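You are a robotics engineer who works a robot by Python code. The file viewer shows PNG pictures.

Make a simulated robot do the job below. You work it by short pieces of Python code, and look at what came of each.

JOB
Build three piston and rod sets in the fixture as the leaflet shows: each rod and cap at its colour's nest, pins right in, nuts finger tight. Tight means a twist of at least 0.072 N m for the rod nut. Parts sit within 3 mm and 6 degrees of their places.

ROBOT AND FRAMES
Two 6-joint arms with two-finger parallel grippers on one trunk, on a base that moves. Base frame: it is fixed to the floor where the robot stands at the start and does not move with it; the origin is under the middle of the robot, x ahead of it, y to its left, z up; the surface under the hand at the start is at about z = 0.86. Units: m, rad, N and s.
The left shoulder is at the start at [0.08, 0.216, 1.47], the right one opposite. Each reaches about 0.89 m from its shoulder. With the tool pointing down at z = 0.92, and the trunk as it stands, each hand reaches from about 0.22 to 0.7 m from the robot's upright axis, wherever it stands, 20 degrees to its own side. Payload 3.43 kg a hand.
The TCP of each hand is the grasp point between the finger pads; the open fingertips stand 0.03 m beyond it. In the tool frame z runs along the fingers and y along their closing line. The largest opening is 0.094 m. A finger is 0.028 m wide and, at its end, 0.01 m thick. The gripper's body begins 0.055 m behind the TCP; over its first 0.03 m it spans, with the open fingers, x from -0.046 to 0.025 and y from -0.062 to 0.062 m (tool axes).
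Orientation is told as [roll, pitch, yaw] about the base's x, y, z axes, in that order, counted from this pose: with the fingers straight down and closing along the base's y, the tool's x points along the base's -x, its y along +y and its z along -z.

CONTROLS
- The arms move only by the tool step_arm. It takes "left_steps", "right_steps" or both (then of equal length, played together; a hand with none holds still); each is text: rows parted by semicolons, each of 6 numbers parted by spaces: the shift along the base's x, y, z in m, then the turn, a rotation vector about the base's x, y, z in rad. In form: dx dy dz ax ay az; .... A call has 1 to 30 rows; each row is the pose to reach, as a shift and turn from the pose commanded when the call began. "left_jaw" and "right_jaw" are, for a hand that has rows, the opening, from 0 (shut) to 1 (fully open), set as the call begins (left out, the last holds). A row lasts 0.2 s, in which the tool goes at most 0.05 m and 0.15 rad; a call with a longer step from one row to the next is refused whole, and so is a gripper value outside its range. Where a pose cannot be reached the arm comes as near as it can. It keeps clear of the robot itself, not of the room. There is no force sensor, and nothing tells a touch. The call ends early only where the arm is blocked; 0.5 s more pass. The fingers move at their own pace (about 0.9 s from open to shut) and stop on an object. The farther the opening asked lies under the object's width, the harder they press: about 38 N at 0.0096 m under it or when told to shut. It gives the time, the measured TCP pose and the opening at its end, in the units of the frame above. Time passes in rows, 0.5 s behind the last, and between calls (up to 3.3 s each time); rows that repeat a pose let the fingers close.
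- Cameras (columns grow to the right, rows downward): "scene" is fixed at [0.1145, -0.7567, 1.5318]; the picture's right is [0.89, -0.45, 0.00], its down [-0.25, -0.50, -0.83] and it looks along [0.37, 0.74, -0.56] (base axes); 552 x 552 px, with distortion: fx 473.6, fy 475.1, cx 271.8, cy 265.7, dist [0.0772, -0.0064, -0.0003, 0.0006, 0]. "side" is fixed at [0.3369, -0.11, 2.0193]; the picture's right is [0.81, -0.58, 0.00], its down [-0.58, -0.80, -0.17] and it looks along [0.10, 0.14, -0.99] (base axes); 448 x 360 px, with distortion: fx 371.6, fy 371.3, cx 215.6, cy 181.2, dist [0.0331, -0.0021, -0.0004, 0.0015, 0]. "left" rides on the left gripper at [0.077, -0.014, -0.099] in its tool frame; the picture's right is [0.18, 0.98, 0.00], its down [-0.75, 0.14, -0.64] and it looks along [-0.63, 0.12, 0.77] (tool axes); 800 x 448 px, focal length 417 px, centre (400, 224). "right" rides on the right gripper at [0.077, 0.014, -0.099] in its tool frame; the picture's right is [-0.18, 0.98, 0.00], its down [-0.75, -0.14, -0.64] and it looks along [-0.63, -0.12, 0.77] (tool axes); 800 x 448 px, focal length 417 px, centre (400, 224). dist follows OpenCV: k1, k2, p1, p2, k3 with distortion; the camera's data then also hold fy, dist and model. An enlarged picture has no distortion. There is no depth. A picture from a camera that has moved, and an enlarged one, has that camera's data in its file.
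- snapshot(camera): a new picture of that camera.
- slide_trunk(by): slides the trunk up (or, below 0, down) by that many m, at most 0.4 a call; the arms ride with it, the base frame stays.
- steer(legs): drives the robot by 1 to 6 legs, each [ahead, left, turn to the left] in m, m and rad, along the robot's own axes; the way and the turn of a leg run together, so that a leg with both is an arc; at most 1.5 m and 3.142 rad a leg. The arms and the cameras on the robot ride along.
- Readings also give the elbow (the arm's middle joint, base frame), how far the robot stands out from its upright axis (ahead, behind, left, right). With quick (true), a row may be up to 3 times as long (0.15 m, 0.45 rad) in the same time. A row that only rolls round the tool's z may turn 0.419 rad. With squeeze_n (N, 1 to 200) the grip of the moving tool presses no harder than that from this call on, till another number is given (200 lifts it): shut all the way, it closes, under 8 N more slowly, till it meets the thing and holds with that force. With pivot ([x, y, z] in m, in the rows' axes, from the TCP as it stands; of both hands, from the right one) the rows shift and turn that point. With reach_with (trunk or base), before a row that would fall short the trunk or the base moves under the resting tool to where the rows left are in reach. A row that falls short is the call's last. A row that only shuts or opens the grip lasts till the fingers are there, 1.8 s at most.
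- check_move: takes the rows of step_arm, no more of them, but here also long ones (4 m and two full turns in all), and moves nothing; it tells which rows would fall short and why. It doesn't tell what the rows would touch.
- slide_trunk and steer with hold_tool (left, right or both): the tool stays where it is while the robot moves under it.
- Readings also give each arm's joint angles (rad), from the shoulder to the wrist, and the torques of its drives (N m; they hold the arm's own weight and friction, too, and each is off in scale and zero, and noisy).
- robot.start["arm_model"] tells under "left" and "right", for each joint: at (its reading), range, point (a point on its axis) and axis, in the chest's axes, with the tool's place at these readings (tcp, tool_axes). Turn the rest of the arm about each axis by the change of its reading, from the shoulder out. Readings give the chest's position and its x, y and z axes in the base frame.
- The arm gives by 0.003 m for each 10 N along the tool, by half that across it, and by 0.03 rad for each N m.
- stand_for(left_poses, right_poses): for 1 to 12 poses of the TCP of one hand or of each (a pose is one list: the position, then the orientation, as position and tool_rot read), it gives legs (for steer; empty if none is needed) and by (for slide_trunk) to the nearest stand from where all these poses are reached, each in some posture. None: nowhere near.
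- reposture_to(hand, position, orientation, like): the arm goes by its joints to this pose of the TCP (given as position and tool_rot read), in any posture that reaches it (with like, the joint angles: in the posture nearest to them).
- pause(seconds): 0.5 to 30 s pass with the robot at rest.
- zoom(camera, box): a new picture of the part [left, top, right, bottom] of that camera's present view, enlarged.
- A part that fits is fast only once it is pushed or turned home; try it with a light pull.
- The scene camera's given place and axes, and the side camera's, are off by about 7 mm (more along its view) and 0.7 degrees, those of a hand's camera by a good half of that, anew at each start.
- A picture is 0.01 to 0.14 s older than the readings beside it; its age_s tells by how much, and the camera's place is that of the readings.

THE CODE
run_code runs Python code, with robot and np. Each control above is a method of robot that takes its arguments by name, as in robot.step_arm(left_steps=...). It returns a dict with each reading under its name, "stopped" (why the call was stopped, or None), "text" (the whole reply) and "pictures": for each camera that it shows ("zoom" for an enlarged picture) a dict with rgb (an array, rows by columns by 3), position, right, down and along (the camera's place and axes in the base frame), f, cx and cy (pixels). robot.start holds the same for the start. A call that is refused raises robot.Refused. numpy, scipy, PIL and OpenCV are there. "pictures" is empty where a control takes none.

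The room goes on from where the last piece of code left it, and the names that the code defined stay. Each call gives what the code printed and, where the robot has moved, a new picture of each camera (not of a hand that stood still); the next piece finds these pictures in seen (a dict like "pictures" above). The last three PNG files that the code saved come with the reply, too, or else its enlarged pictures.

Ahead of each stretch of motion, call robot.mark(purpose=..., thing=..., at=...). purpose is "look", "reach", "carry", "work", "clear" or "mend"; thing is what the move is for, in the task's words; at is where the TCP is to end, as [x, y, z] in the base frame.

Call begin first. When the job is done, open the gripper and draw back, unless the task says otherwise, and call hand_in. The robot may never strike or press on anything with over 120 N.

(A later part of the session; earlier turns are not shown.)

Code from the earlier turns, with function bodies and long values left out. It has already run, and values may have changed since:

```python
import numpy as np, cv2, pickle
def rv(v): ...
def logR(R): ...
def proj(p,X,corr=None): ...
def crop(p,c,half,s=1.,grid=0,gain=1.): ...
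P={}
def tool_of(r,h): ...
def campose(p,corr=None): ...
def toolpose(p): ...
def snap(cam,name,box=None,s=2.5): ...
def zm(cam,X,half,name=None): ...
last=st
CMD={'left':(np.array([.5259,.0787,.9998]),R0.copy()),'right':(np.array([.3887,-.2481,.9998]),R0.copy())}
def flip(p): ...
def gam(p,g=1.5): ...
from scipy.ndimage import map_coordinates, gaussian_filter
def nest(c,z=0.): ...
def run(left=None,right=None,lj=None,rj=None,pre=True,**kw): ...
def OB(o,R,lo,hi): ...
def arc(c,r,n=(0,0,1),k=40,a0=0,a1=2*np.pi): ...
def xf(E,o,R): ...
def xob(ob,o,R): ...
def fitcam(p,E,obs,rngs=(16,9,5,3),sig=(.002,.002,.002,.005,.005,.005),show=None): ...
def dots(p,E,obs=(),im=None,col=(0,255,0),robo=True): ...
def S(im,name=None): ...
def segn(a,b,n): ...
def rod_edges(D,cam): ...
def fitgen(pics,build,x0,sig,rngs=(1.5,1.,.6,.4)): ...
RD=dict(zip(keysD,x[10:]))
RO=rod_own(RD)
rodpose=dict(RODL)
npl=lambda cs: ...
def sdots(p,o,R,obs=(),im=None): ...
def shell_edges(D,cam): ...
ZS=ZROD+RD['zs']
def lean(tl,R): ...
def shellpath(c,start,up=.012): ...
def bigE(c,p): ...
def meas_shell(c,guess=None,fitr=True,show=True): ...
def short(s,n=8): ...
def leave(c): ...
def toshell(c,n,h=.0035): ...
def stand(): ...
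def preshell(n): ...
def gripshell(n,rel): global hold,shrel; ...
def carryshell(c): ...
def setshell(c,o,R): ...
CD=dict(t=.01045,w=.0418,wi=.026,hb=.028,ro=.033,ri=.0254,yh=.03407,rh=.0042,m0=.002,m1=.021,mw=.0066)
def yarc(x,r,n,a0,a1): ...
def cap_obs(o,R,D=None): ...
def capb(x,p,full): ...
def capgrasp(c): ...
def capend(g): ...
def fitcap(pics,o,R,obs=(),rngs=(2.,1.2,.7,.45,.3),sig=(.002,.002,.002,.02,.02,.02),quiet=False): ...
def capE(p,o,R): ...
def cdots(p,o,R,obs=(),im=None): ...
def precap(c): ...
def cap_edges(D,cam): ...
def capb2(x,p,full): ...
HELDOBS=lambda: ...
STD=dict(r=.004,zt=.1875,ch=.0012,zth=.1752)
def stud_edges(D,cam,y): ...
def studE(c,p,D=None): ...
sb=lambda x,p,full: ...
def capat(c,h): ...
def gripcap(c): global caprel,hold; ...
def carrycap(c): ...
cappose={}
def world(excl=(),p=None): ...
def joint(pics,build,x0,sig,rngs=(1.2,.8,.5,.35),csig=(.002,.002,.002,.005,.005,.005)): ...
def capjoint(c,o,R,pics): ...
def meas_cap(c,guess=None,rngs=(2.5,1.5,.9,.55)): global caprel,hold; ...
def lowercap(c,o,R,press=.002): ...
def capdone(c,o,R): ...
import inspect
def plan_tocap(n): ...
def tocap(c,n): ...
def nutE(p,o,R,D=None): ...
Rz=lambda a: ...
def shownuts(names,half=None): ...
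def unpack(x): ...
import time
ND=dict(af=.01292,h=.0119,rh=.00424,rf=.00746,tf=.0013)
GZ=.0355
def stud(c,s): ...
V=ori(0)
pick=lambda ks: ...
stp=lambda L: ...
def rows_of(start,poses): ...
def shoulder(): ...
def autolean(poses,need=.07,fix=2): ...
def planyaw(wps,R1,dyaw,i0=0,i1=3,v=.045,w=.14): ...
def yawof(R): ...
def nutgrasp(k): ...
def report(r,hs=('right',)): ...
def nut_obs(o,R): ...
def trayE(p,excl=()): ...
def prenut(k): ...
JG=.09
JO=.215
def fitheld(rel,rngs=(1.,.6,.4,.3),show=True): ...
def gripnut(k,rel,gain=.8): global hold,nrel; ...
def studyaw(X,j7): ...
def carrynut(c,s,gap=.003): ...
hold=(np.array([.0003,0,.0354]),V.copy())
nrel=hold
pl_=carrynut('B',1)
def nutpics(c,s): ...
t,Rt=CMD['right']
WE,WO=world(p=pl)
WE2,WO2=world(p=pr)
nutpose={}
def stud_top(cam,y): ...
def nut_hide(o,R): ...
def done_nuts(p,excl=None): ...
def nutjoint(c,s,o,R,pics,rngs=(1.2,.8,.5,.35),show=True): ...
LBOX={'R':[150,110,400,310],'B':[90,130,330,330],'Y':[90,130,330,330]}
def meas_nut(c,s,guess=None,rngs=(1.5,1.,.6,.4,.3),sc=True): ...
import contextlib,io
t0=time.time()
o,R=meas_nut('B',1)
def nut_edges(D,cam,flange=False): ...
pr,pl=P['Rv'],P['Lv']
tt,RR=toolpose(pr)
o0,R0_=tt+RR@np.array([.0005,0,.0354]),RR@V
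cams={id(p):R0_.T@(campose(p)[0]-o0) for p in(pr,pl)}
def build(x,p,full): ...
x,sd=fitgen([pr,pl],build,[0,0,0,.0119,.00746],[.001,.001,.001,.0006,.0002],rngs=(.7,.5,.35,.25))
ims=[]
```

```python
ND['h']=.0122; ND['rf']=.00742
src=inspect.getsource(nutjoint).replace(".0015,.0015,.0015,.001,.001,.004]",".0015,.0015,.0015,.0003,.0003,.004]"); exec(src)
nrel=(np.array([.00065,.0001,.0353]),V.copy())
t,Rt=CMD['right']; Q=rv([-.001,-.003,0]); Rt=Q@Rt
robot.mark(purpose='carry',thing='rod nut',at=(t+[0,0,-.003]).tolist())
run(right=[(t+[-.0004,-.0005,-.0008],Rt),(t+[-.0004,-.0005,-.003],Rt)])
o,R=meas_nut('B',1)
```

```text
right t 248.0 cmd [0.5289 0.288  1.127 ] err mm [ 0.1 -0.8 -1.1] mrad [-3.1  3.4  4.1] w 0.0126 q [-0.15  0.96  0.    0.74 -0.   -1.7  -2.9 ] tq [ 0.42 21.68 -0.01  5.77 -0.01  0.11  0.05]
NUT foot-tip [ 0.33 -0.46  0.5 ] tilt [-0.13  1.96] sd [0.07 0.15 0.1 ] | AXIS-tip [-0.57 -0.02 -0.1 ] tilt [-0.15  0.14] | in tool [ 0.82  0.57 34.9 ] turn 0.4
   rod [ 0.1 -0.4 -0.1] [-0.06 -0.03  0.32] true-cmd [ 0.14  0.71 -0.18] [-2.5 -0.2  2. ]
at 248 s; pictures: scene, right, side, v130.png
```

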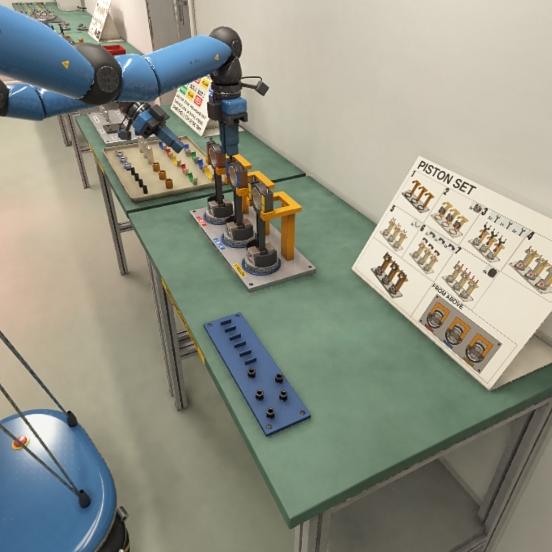

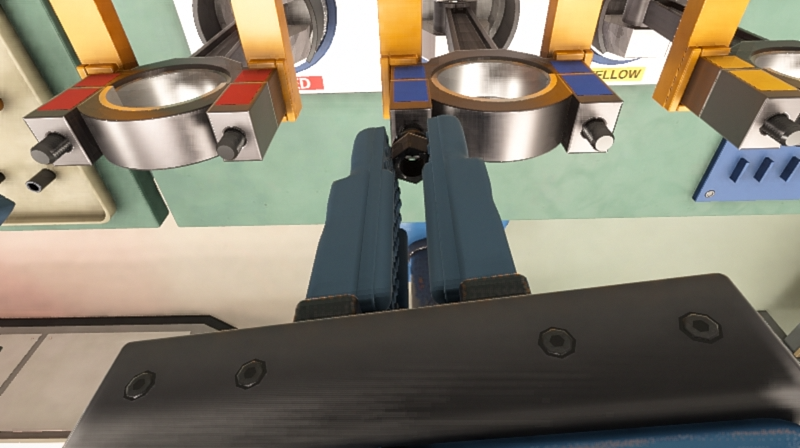

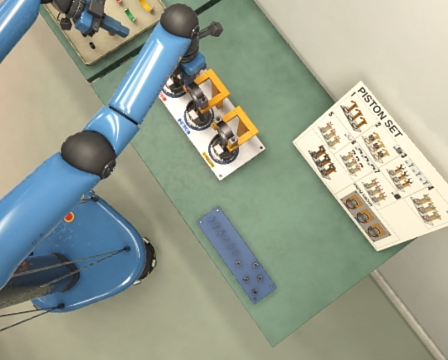

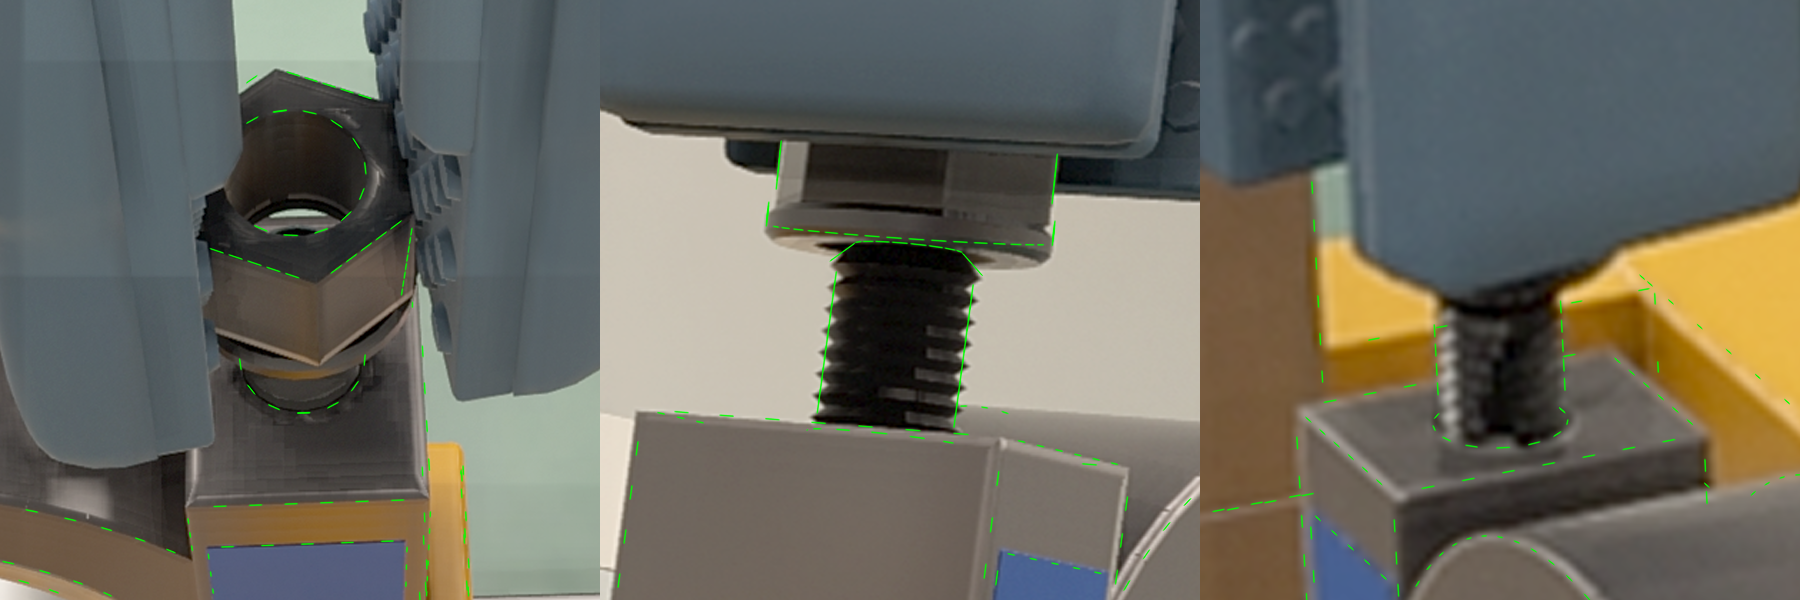

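```python
def nutjoint(c,s,o,R,pics,rngs=(1.2,.8,.5,.35),show=True):
    ro,Rr=rodpose[c]; co,Rc=cappose[c]; cen=np.array([0,0,.15]); c0=ro+Rr@cen; crel=(Rr.T@(co-ro),Rr.T@Rc); Ew={};Er={};En={}
    for p in pics:
        cam=campose(p)[0]; dn=done_nuts(p,(c,s)); Ew[id(p)]=np.vstack([world(['rod'+c,'cap'+c],p)[0],dn[0]]); cr=Rr.T@(cam-ro); e=rod_edges(RD,cr); e=e[e[:,2]<.1485]
        Er[id(p)]=np.vstack([e,xf(cap_edges(CD,Rc.T@(cam-co)),*crel)]+[stud_top(cr,u*RD['ys']) for u in(1,-1)]); En[id(p)]=nut_edges(ND,R.T@(cam-o))
    O0=world(['rod'+c,'cap'+c])[1]+dn[1]
    def poses(x): Q=rv(x[3:6])@Rr; return (c0+x[:3]-Q@cen,Q),(o+x[6:9],R@Rz(x[9]*20))
    def build(x,p,full):
        a,b=poses(x)
        return np.vstack([Ew[id(p)],xf(Er[id(p)],*a),xf(En[id(p)],*b)]),(O0+[xob(q,*a) for q in RO]+cap_obs(a[0]+a[1]@crel[0],a[1]@crel[1])+nut_hide(*b) if full else [])
    x,sd,ce=joint(pics,build,np.zeros(10),[.0005,.0005,.0002,.002,.003,.004,.001,.001,.001,.004],rngs=rngs)
    a,(o,R)=poses(x); rodpose[c]=a; ro,Rr=a; cappose[c]=(ro+Rr@crel[0],Rr@crel[1]); X=stud(c,s)
    tt,RR=toolpose(pics[0]); ax=tt+RR[:,2]*GZ; MEAS.update(foot=Rr.T@(o-X),axis=Rr.T@(ax-X),tilt=-(Rr.T@RR)[:2,2],rel=RR.T@(o-tt),turn=(yawof(R@V)-yawof(RR)+np.pi/6)%(np.pi/3)-np.pi/6)
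    print('NUT foot-tip',(1000*MEAS['foot']).round(2),'| AXIS-tip',(1000*MEAS['axis']).round(2),'tilt',np.degrees(MEAS['tilt']).round(2),'| in tool',(1000*MEAS['rel']).round(2),'turn',np.degrees(MEAS['turn']).round(1))
    print('   rod',(1000*(ro+Rr@[0,0,RD['zs']]-nest(c,ZS))).round(1),np.degrees(logR(Rr)).round(2),'true-cmd',(1000*(tt-CMD['right'][0])).round(2),(1000*logR(RR@CMD['right'][1].T)).round(1))
    if show:
        ims=[]
        for p in pics:
            q=gam(p,1.6); q=flip(q) if p['cam']!='scene' else q; k=abs(p['f'])*1e-3/np.linalg.norm(o-campose(p)[0]); hf=int(19*k)
            im=crop(q,proj(q,X+[0,0,-.003]),(hf,hf),250/hf); ims.append(dots(im,*build(x,p,True))[:500,:500])
        h=max(i.shape[0] for i in ims); S(np.hstack([np.pad(i,((0,h-i.shape[0]),(0,0),(0,0))) for i in ims]))
    return o,R
MEAS={}
def meas_nut(c,s,guess=None,rngs=(.8,.55,.4,.3),sc=False):
    pl=snap('left','Lv',LBOX[c],6); pr=snap('right','Rv',[180,0,660,260],4); t,Rt=CMD['right']
    pr['err']=np.r_[t-tool_of(last,'right')[0],0,0,0]*.7
    o,R=guess or (t+Rt@nrel[0],Rt@nrel[1])
    for p,rg in((pl,(20,12,8,5,3)),(pr,(24,16,10,6,4))):
        WE,WO=world(p=p); dn=done_nuts(p,(c,s))
        with contextlib.redirect_stdout(io.StringIO()): fitcam(p,WE,WO+nut_hide(o,R)+dn[1],rngs=rg)
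    if guess is None: tt,RR=toolpose(pr); o,R=tt+RR@nrel[0],RR@nrel[1]
    pics=[pr,pl]+([zm('scene',stud(c,s)+[0,0,-.015],.05)] if sc else [])
    return nutjoint(c,s,o,R,pics,rngs)
o,R=meas_nut('B',1)
t,Rt=CMD['right']
run(right=[(t+[0,0,-.0015],Rt),(t+[0,0,-.003],Rt)])
o,R=meas_nut('B',1)
```

```text
NUT foot-tip [ 0.09 -0.    0.01] | AXIS-tip [-0.58 -0.02 -0.16] tilt [-0.13  0.14] | in tool [ 0.67  0.09 35.33] turn -0.1
   rod [ 0.1 -0.4 -0.1] [-0.06 -0.06  0.29] true-cmd [ 0.1   0.76 -0.26] [-2.6 -0.3  2. ]
right t 248.8 cmd [0.5289 0.288  1.124 ] err mm [-0.2  0.3 -1.1] mrad [-1.1  3.7  4.1] w 0.0126 q [-0.15  0.96  0.    0.74 -0.   -1.7  -2.9 ] tq [ 0.08 21.8  -0.03  5.61 -0.04 -0.01  0.08]
NUT foot-tip [-0.19 -0.23 -3.7 ] | AXIS-tip [-0.94 -0.26 -3.98] tilt [-0.13  0.13] | in tool [ 0.75  0.08 35.22] turn -0.3
   rod [ 0.1 -0.3 -0.1] [-0.06 -0.05  0.29] true-cmd [-0.25  0.52 -1.06] [-2.4 -0.2  2. ]
at 249 s; pictures: scene, right, side, v131.png, v132.png
```

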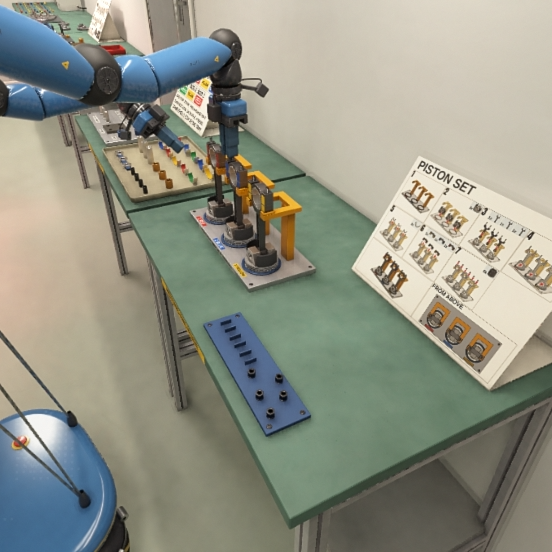

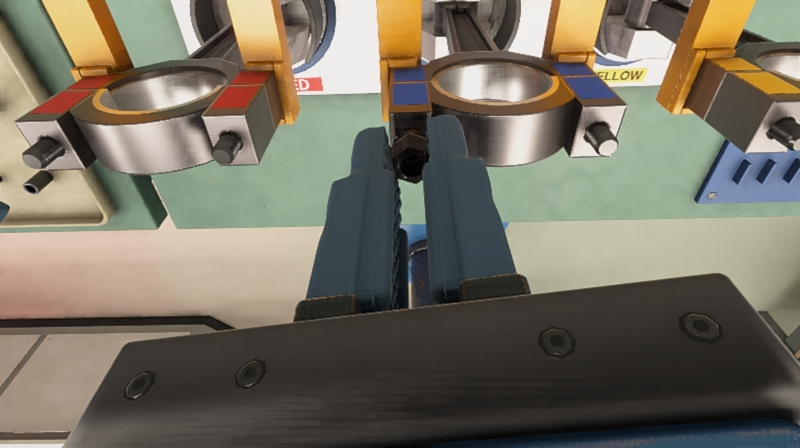

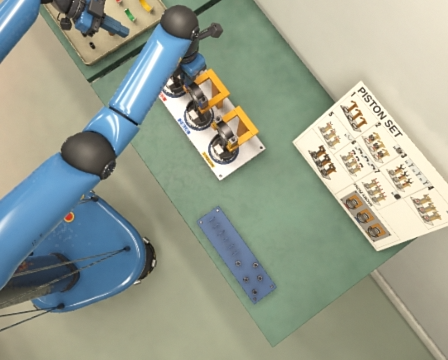

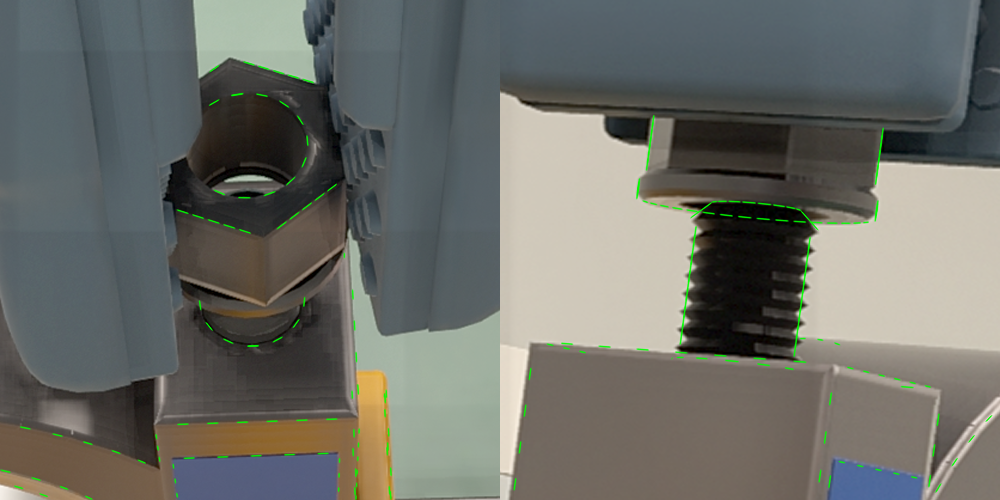

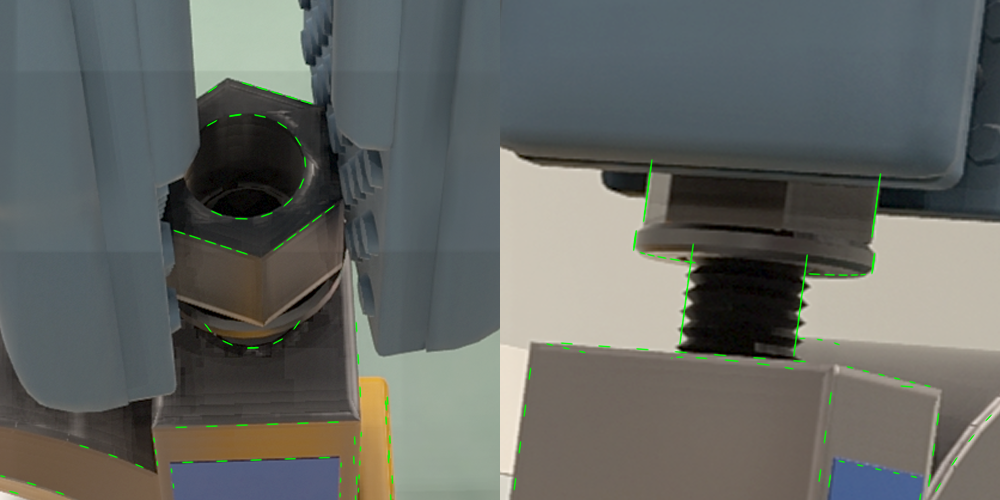

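```python
nrel=(np.array([.0007,.0001,.0353]),V.copy())
t,Rt=CMD['right']
run(right=[(t+[.0002,.0001,-.0015],Rt),(t+[.0002,.0001,-.003],Rt)])
o,R=meas_nut('B',1)
```

```text
right t 249.4 cmd [0.5291 0.2881 1.121 ] err mm [ 0.   0.  -0.6] mrad [-3.1  3.4  4.1] w 0.0126 q [-0.15  0.96  0.    0.72 -0.   -1.68 -2.9 ] tq [ 0.46 21.55  0.01  5.35 -0.08  0.49  0.05]
NUT foot-tip [-0.08 -0.08 -5.74] | AXIS-tip [-0.69 -0.11 -5.73] tilt [-0.14  0.15] | in tool [ 0.6   0.07 35.51] turn -0.3
   rod [ 0.2 -0.1 -0.1] [-0.04 -0.    0.24] true-cmd [-0.05  0.77  0.19] [-2.4  0.6  1.8]
at 249 s; pictures: scene, side, v133.png
```

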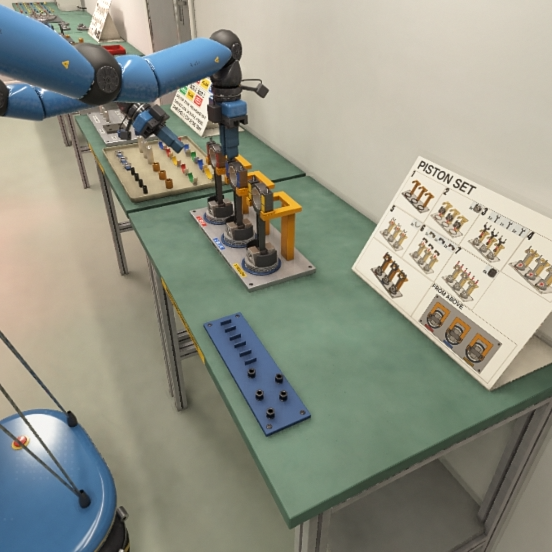

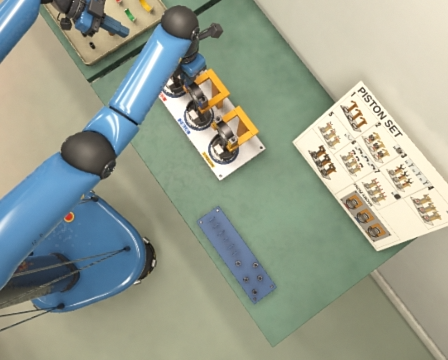

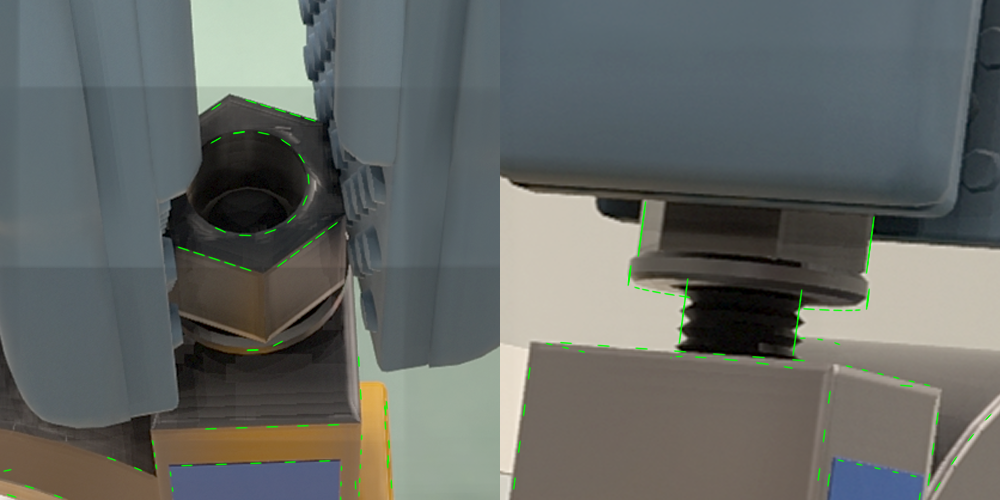

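```python
t,Rt=CMD['right']
run(right=[(t+[0,0,-.0025],Rt)])
o,R=meas_nut('B',1)
```

```text
right t 249.8 cmd [0.5291 0.2881 1.1185] err mm [-0.2  0.   1.9] mrad [-1.1  3.7  1.1] w 0.0126 q [-0.15  0.96  0.    0.72 -0.   -1.68 -2.9 ] tq [ 1.25 18.12 -0.07  3.86 -0.11  0.02  0.  ]
NUT foot-tip [-0.12 -0.1  -5.82] | AXIS-tip [-0.71 -0.12 -5.79] tilt [-0.19  0.15] | in tool [ 0.59  0.07 35.54] turn -0.4
   rod [ 0.1 -0.1 -0.1] [-0.06 -0.01  0.23] true-cmd [-0.13  0.81  2.63] [-2.6 -0.5  1.7]
at 250 s; pictures: scene, side, v134.png
```

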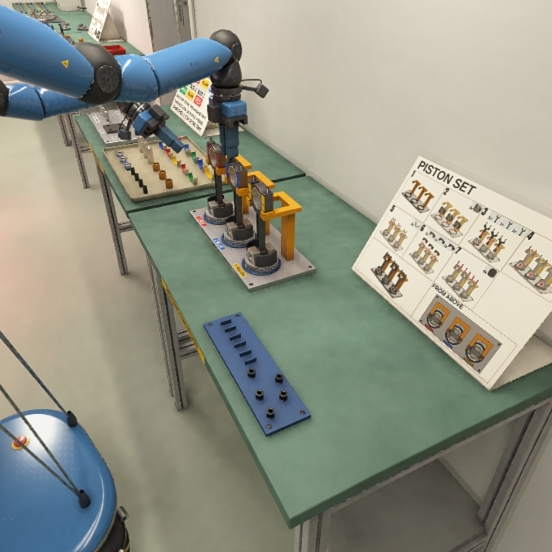

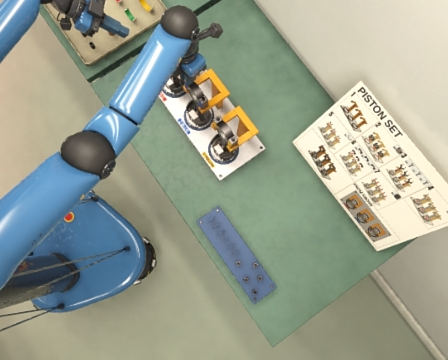

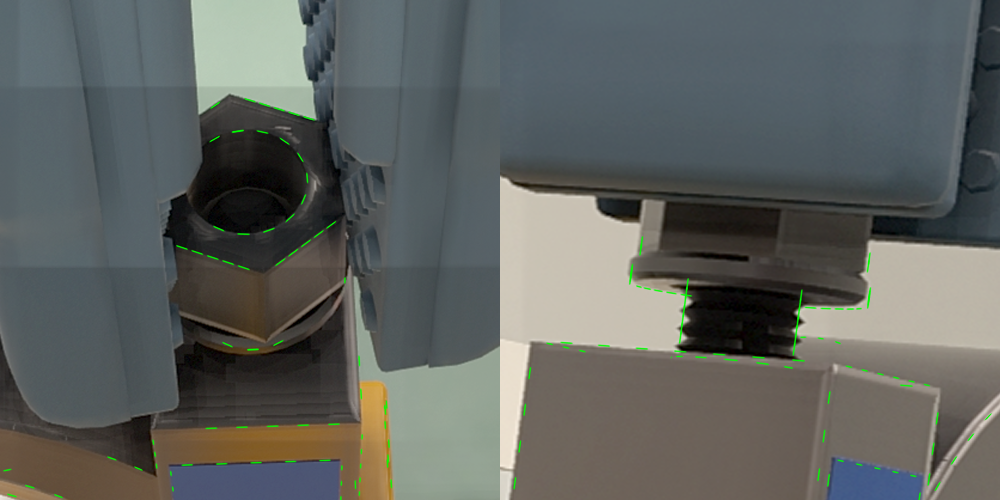

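```python
def ramp(total,top=.41,first=.2):
    n=1
    while True:
        w=np.minimum(top,np.minimum(first*(np.arange(n)+1),first*(n-np.arange(n))))
        if w.sum()>=abs(total): return np.cumsum(w)/w.sum()
        n+=1
def turnrows(th,shift=(0,0,0),ecc=(0,0),f=None):
    "roll by th about the tool's z (positive: clockwise from above), round the point ecc of the tool"
    t,Rt=CMD['right']; e=np.r_[ecc,0]; f=ramp(th) if f is None else f
    return [(t+Rt@e-Rt@Rz(th*u)@e+np.array(shift)*u,Rt@Rz(th*u)) for u in f]
robot.mark(purpose='work',thing='rod nut',at=(stud('B',1)+[0,0,GZ-.011]).tolist())
pl_=turnrows(3.1,(0,0,0),(.0005,0)); print(len(pl_),robot.check_move(right_steps=rows_of(CMD['right'],turnrows(5.8)))['text'])
run(right=pl_)
o,R=meas_nut('B',1)
```

```text
9 every row is in reach
right t 252.0 cmd [0.5301 0.2882 1.1185] err mm [-1.4 -0.5  2.6] mrad [ 3.4 -8.8  1.9] w 0.0126 q [-0.15  0.95  0.    0.74 -0.   -1.68  0.2 ] tq [ 0.21 19.81 -0.02  5.14 -0.05  0.47  0.07]
NUT foot-tip [-0.06 -0.07 -6.53] | AXIS-tip [ 0.32 -0.07 -6.35] tilt [-0.44 -0.04] | in tool [ 0.38  0.08 35.67] turn -0.2
   rod [ 0.2 -0.2 -0.1] [-0.04 -0.09  0.27] true-cmd [-0.28  0.47  2.11] [ 0.9 -6.3 23.9]
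at 252 s; pictures: scene, right, side, v135.png
```

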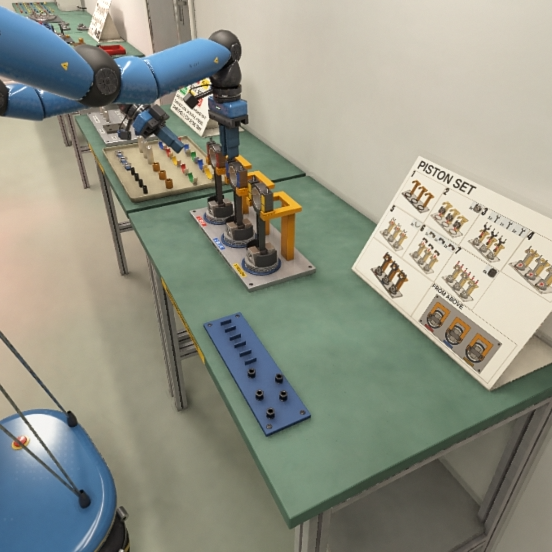

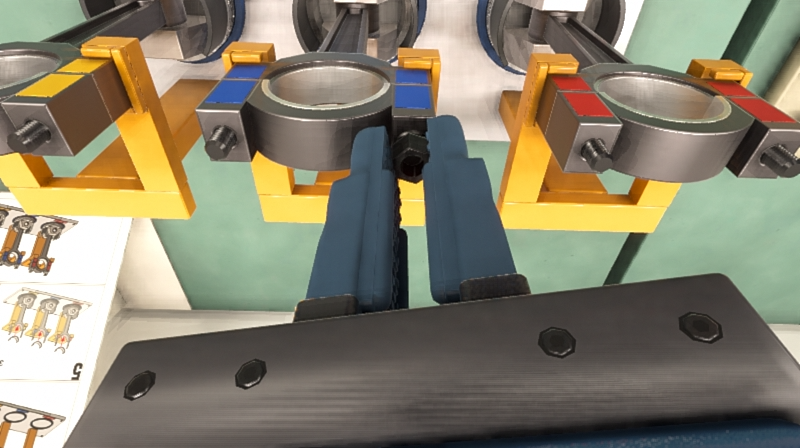

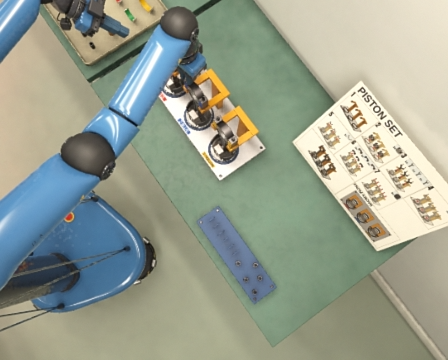

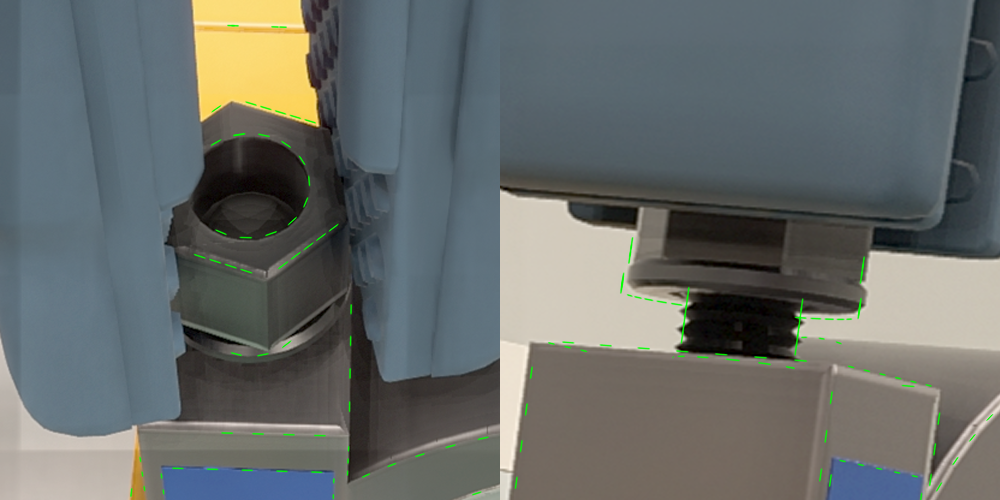

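```python
BOSS=-.011
def cmd_for(c,s,tip,off):
    "commanded TCP that puts the fingertips tip above the cap's boss, on the stud's axis (off: true minus commanded)"
    return stud(c,s)+[0,0,BOSS+tip+.030]-off
def back(c,s,tip,off,th=5*np.pi/3):
    t,Rt=CMD['right']; run(right=[(t,Rt)]+turnrows(-th,cmd_for(c,s,tip,off)-t),rj=JO)
run(right=turnrows(2.7,(0,0,.0005),(.0004,0)))
off=np.array([-.0001,.0007,-.0005]); print(cmd_for('B',1,.0078,off)-CMD['right'][0])
back('B',1,.0078,off)
def onstud(c,s,z,yaw): return stud(c,s)+rodpose[c][1]@[0,0,z],Rz(yaw)
o,R=meas_nut('B',1,guess=onstud('B',1,-.0069,yawof(CMD['right'][1])))
```

```text
right t 253.9 cmd [0.5293 0.2879 1.119 ] err mm [-1.2  1.6  0.9] mrad [-4.   8.  -4.1] w 0.0126 q [-0.15  0.96  0.    0.7  -0.   -1.68  2.9 ] tq [ 0.28 20.54 -0.09  5.08 -0.12  0.24  0.07]
[ 0.0005  0.0002 -0.0002]
right t 257.9 cmd [0.5299 0.2881 1.1187] err mm [-0.5 -0.2  0.4] mrad [1.3 6.2 1.9] w 0.0206 q [-0.15  0.96  0.    0.7   0.   -1.67 -2.34] tq [ 0.67 21.48 -0.05  5.39  0.    0.12  0.09]
NUT foot-tip [ 0.03 -0.35 -6.24] | AXIS-tip [-0.53  0.03 -8.31] tilt [-0.09 -0.02] | in tool [ 0.66  0.12 33.44] turn -1.0
   rod [ 0.1 -0.2 -0.1] [-0.02 -0.11  0.2 ] true-cmd [-0.79  0.72 -0.1 ] [ 0.9 -0.5  3.9]
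at 258 s; pictures: scene, right, side, v136.png
```

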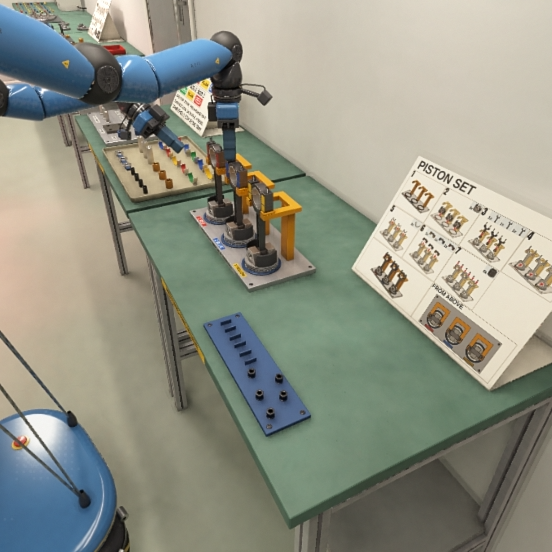

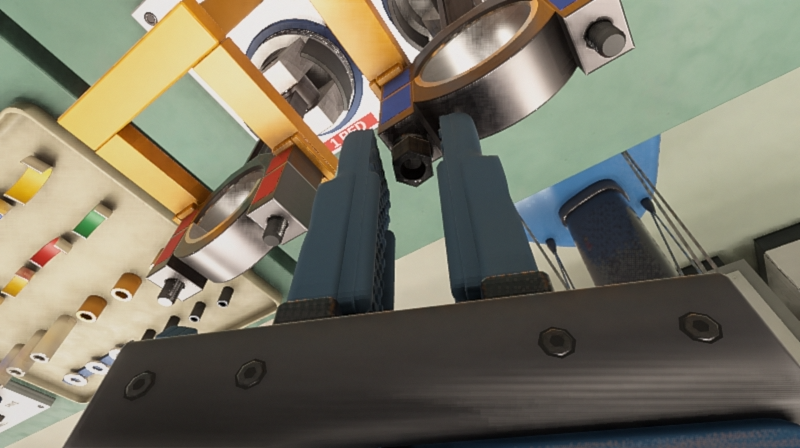

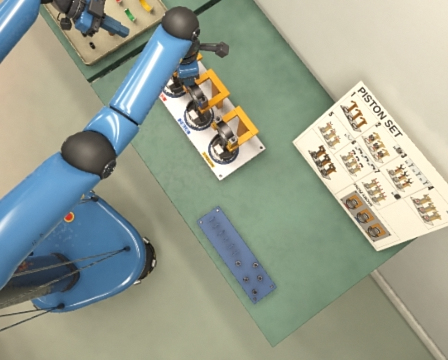

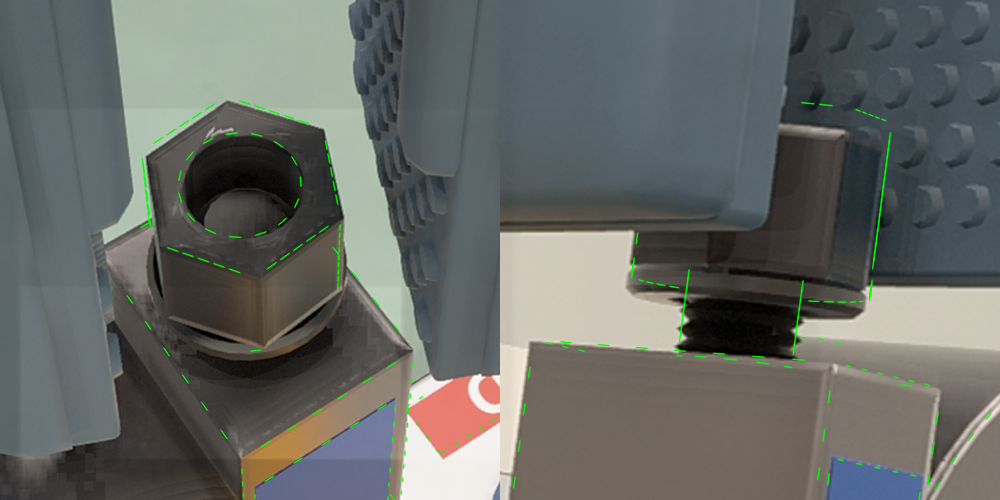

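```python
pr,pl=P['Rv'],P['Lv']; o0,R0_=onstud('B',1,-.0071,yawof(CMD['right'][1]))
cams={id(p):R0_.T@(campose(p)[0]-o0) for p in(pr,pl)}
def build(x,p,full):
    D=dict(ND,h=x[1]); o_=o0+[x[3],x[4],x[0]]; R_=R0_@Rz(20*x[2]); return xf(nut_edges(D,cams[id(p)]),o_,R_),(nut_hide(o_,R_)+world()[1] if full else [])
x,sd=fitgen([pr,pl],build,[0,.0118,0,0,0],[.001,.0006,.002,.0003,.0003],rngs=(.6,.45,.35,.25)); print((1000*x).round(2),(1000*sd).round(2))
ims=[]
for p in(pr,pl):
    q=flip(gam(p,1.6)); k=abs(p['f'])*1e-3/np.linalg.norm(o0-campose(p)[0]); hf=int(13*k); ims.append(dots(crop(q,proj(q,o0+[0,0,.003]),(hf,hf),400/hf),*build(x,p,True),robo=False)[:800,:800])
S(np.hstack(ims))
```

```text
[ 0.3  12.83 -0.68  0.05 -0.37] [0.08 0.16 0.67 0.07 0.06]
at 258 s; pictures: v137.png
```

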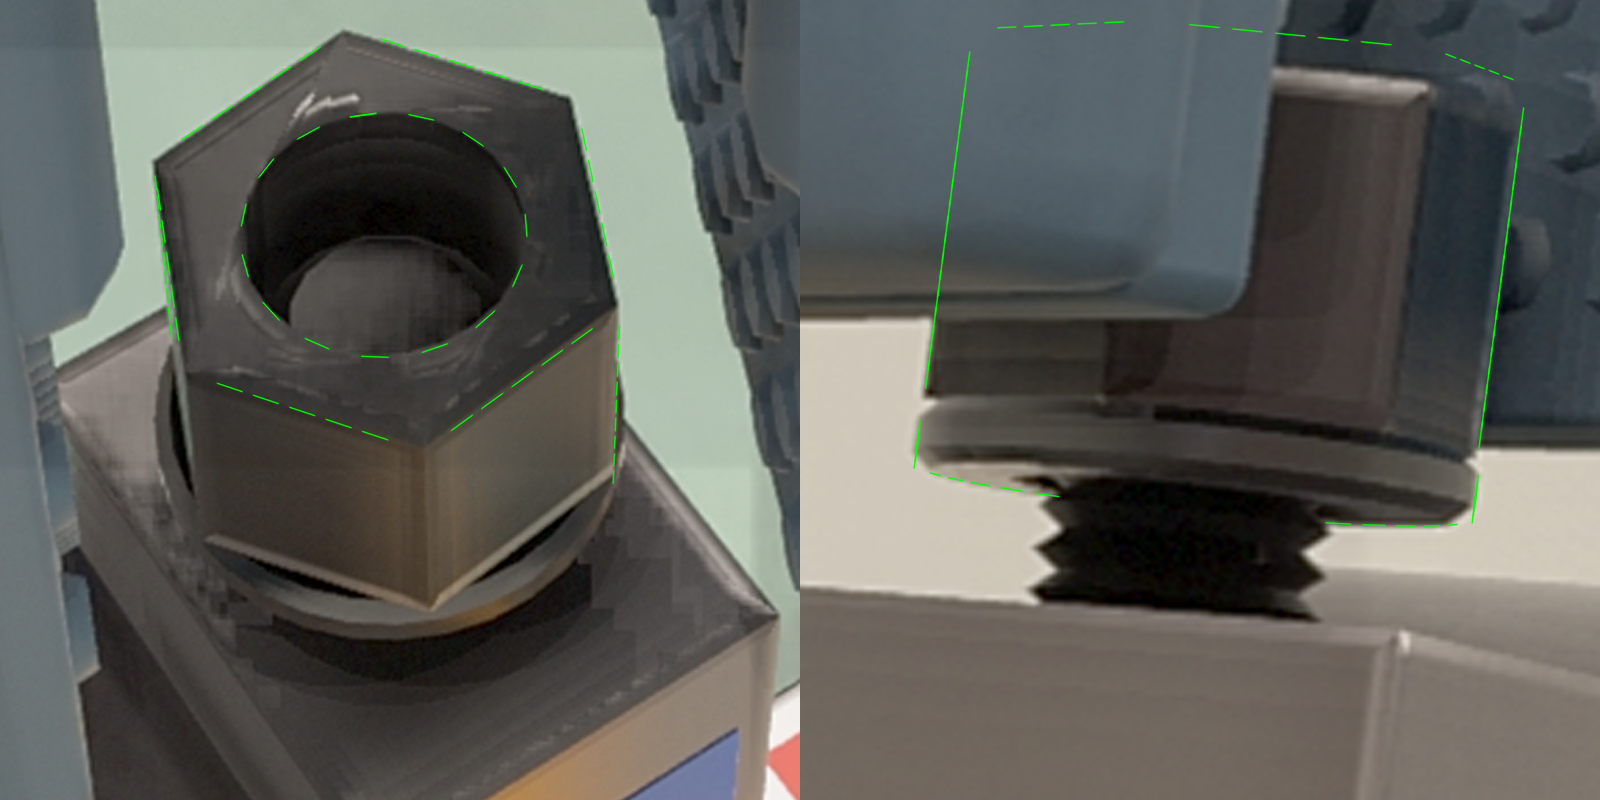

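```python
ND['h']=.01175
def nutz(c,s,z0,yaw,show=True,rng=.0012):
    "height of the nut's foot (from the stud's tip) by the left camera; its turn and place in the tool by the right one"
    pl=snap('left','Lv',LBOX[c],6); pr=snap('right','Rv',[180,0,660,260],4); t,Rt=CMD['right']; pr['err']=np.r_[t-tool_of(last,'right')[0],0,0,0]*.7
    o,R=onstud(c,s,z0,yaw)
    for p,rg in((pl,(20,12,8,5,3,2)),(pr,(24,16,10,6,4,3))):
        WE,WO=world(p=p); dn=done_nuts(p,(c,s))
        with contextlib.redirect_stdout(io.StringIO()): fitcam(p,WE,WO+nut_hide(o,R)+dn[1],rngs=rg)
    tt,RR=toolpose(pr); X=stud(c,s); Rr=rodpose[c][1]; WO=world()[1]+dn[1]
    # turn and sideways place from the hand's own picture
    E=nut_edges(ND,R.T@(campose(pr)[0]-o)); b=lambda x,p,full:(xf(E,o+[x[0],x[1],0],R@Rz(20*x[2])),nut_hide(o+[x[0],x[1],0],R@Rz(20*x[2])) if full else [])
    xr,_=fitgen([pr],b,np.zeros(3),[.001,.001,.01],rngs=(1.6,1.,.6,.4,.3)); R=R@Rz(20*xr[2]); ot=o+[xr[0],xr[1],0]
    # foot from the side: the far rim of the foot and the groove over the flange
    g=gaussian_filter(pl['rgb'].astype(np.float32).mean(2),1.); cam=campose(pl)[0]; az=np.arctan2(*(cam-X)[[1,0]]); zs=z0+np.arange(-rng,rng+1e-9,.00005); sc=[]
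    a=az+np.pi+np.r_[np.linspace(-1.25,-.68,8),np.linspace(.68,1.25,8)]; rim=np.c_[ND['rf']*np.cos(a),ND['rf']*np.sin(a),0*a]
    samp=lambda W:map_coordinates(g,(proj(pl,W)-.5)[:,::-1].T,order=1)
    for z in zs: W=X+Rr@[0,0,z]+rim; sc.append(np.clip(samp(W-[0,0,.00015])-samp(W+[0,0,.00015]),-60,60).sum())
    z=zs[np.argmax(sc)]; o=X+Rr@[0,0,z]; top=ot+[0,0,ND['h']]; cr=campose(pr)[0]; top=cr+(top-cr)*(o[2]+ND['h']-cr[2])/(top[2]-cr[2])
    MEAS.update(z=z,axis=Rr.T@(tt+RR[:,2]*GZ-X),rel=RR.T@(top-[0,0,ND['h']]-tt),turn=(yawof(R@V)-yawof(RR)+np.pi/6)%(np.pi/3)-np.pi/6,off=tt-t,tilt=-(Rr.T@RR)[:2,2])
    print('foot %.2f (over cap %.2f, score %d)'%(1000*z,1000*(z-BOSS),max(sc)),'| AXIS-tip',(1000*MEAS['axis']).round(2),'tips over cap %.1f'%(1000*(MEAS['axis'][2]+.0055-BOSS)),'tilt',np.degrees(MEAS['tilt']).round(2),'| in tool',(1000*MEAS['rel']).round(2),'turn %.1f'%np.degrees(MEAS['turn']),'nut yaw %.1f'%(np.degrees(yawof(R@V))%60),'true-cmd',(1000*MEAS['off']).round(2))
    if show:
        ims=[]
        for p,oo in((pr,ot),(pl,o)):
            q=flip(gam(p,1.6)); k=abs(p['f'])*1e-3/np.linalg.norm(o-campose(p)[0]); hf=int(17*k); WE,_=world(p=p)
            ims.append(dots(crop(q,proj(q,X+[0,0,-.005]),(hf,hf),250/hf),np.vstack([WE,nutE(p,oo,R)]),WO+nut_hide(oo,R))[:500,:500])
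        h=max(i.shape[0] for i in ims); S(np.hstack([np.pad(i,((0,h-i.shape[0]),(0,0),(0,0))) for i in ims]))
    return z,R
from scipy.ndimage import gaussian_filter, map_coordinates
PITCH=.00125
def stroke(th=5*np.pi/3,shift=(0,0,0),jaw=JG):
    t,Rt=CMD['right']; sh=np.array(shift,float); f=ramp(th); rows=[(p_+sh,R_) for p_,R_ in turnrows(th,(0,0,-PITCH*th/2/np.pi))]
    run(right=[(t,Rt)]+rows,rj=jaw)
z,R=nutz('B',1,-.0068,yawof(CMD['right'][1]))
stroke()
z,R=nutz('B',1,z-.00104,yawof(CMD['right'][1]))
```

```text
foot -6.85 (over cap 4.15, score 787) | AXIS-tip [-0.54  0.02 -8.28] tips over cap 8.2 tilt [-0.07 -0.01] | in tool [-0.07  0.03 34.07] turn -0.3 nut yaw 36.5 true-cmd [-0.79  0.71 -0.07]
right t 261.7 cmd [0.5299 0.2881 1.1177] err mm [ 0.5 -0.4 -1.1] mrad [ 0.4  8.8 -1.1] w 0.0124 q [-0.15  0.97  0.    0.7   0.   -1.67  2.9 ] tq [ 1.36 20.47 -0.04  5.27 -0.32 -0.31  0.06]
foot -7.69 (over cap 3.31, score 815) | AXIS-tip [ 0.58  0.45 -9.04] tips over cap 7.5 tilt [ 0.05 -0.13] | in tool [-1.23 -0.07 34.15] turn 0.7 nut yaw 38.2 true-cmd [0.41 1.07 0.22]
at 262 s; pictures: scene, right, side, v138.png, v139.png
```

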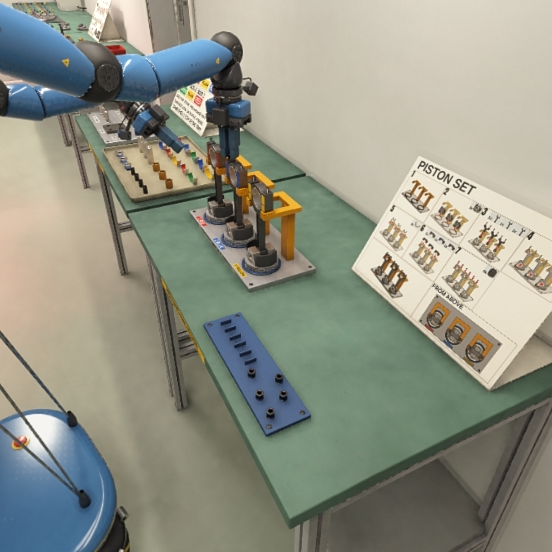

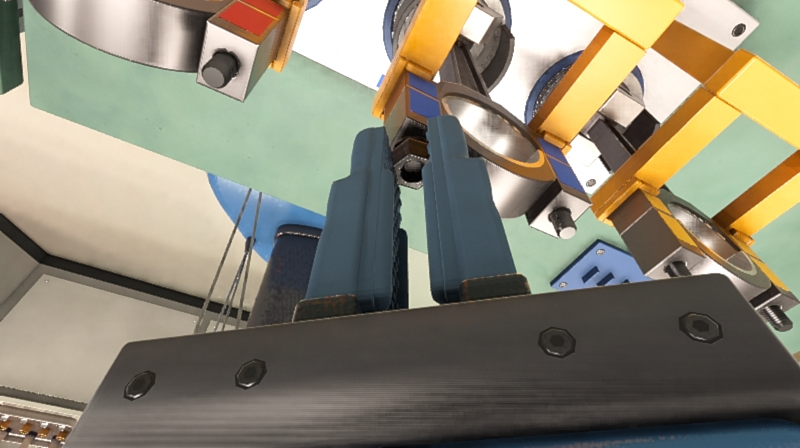

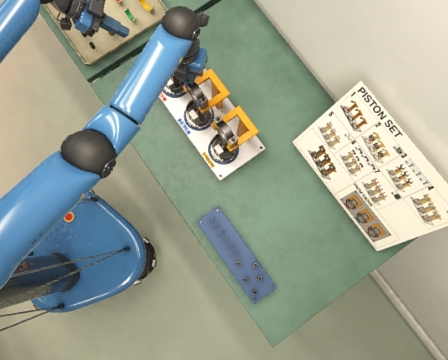

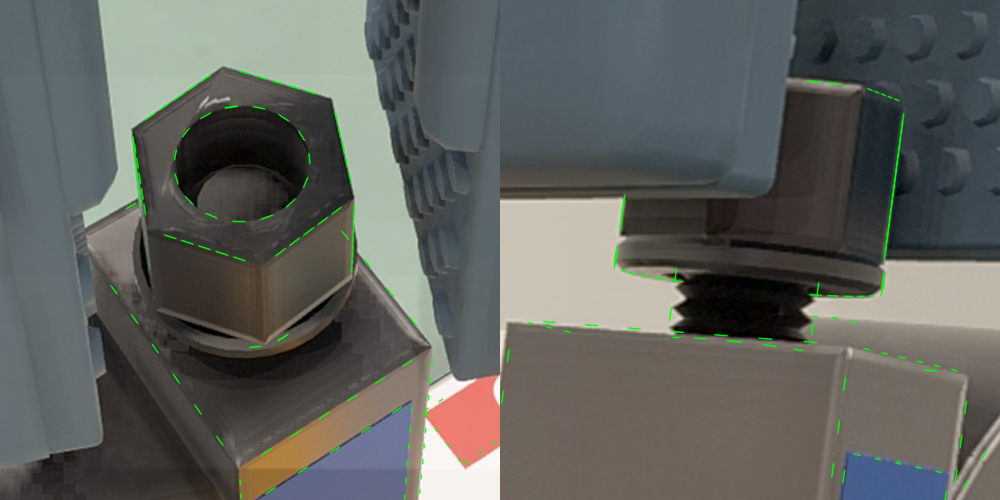

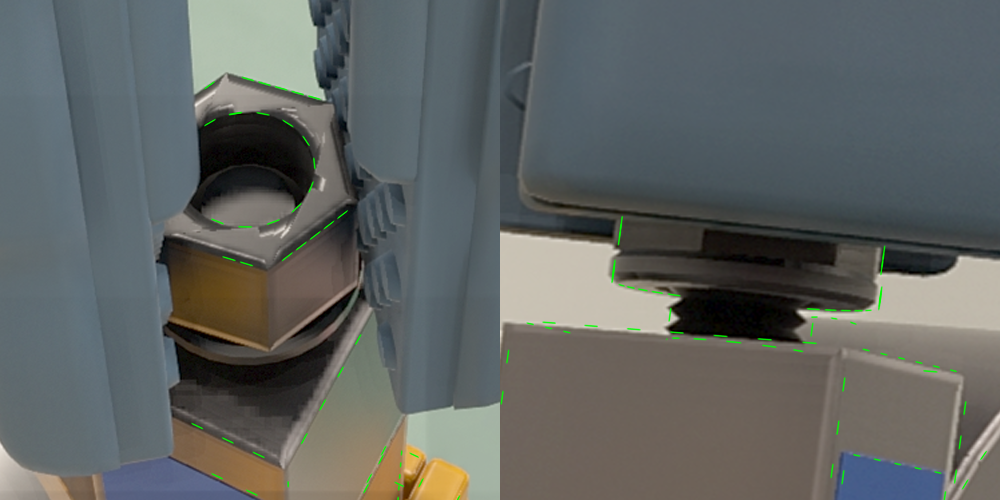

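```python
off=np.array([-.0002,.0007,0])
back('B',1,.0072,off); z,R=nutz('B',1,z,yawof(CMD['right'][1]),show=False)
stroke(); z,R=nutz('B',1,z-.001,yawof(CMD['right'][1]))
assert last['right_width']<.0131 and abs(MEAS['turn'])<.08
back('B',1,.0072,off); z,R=nutz('B',1,z,yawof(CMD['right'][1]),show=False)
stroke(); z,R=nutz('B',1,z-.001,yawof(CMD['right'][1]))
```

```text
right t 265.5 cmd [0.5299 0.2881 1.1177] err mm [ 0.6 -0.5 -1.2] mrad [3.  7.6 3.9] w 0.0204 q [-0.15  0.96  0.    0.7   0.   -1.67 -2.34] tq [ 0.22 21.34 -0.08  5.83  0.06 -0.02  0.05]
foot -7.74 (over cap 3.26, score 821) | AXIS-tip [ 0.29 -0.07 -9.65] tips over cap 6.9 tilt [-0.13  0.01] | in tool [-0.81  0.17 33.59] turn 1.1 nut yaw 36.6 true-cmd [-0.04  0.64 -0.35]
right t 269.3 cmd [0.5299 0.2881 1.1166] err mm [-0.3  2.3 -0.6] mrad [-2.6  7.8 -2.1] w 0.0124 q [-0.15  0.97  0.    0.68 -0.   -1.66  2.9 ] tq [ 1.38 21.18 -0.06  4.96 -0.33 -0.16  0.07]
foot -8.54 (over cap 2.46, score 638) | AXIS-tip [ 1.04  0.92 -9.67] tips over cap 6.8 tilt [ 0.04 -0.11] | in tool [-2.07  0.2  34.37] turn 0.1 nut yaw 37.3 true-cmd [0.81 1.57 0.67]
right t 273.1 cmd [0.5299 0.2881 1.1177] err mm [-0.   0.1 -0.6] mrad [-0.7  9.2  4.9] w 0.0209 q [-0.14  0.97  0.    0.7   0.   -1.67 -2.34] tq [ 0.58 20.98 -0.05  5.67  0.01 -0.02  0.05]
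foot -8.54 (over cap 2.46, score 651) | AXIS-tip [ 1.06 -0.48 -9.36] tips over cap 7.1 tilt [-0.05 -0.15] | in tool [-1.68  0.03 34.68] turn 1.3 nut yaw 36.7 true-cmd [ 0.77  0.14 -0.06]
right t 277.6 cmd [0.5299 0.2881 1.1166] err mm [-0.3  1.  -0.1] mrad [-3.2  8.6 -5.1] w 0.0127 q [-0.15  0.97  0.    0.69 -0.   -1.66  2.9 ] tq [ 0.41 21.5  -0.06  5.64 -0.01  0.31  0.09]
foot -9.39 (over cap 1.61, score 664) | AXIS-tip [ 0.47  0.37 -9.88] tips over cap 6.6 tilt [ 0.05 -0.06] | in tool [-1.   -0.07 35.01] turn 2.5 nut yaw 38.9 true-cmd [0.25 1.04 0.46]
at 278 s; pictures: scene, side, v140.png, v141.png
```

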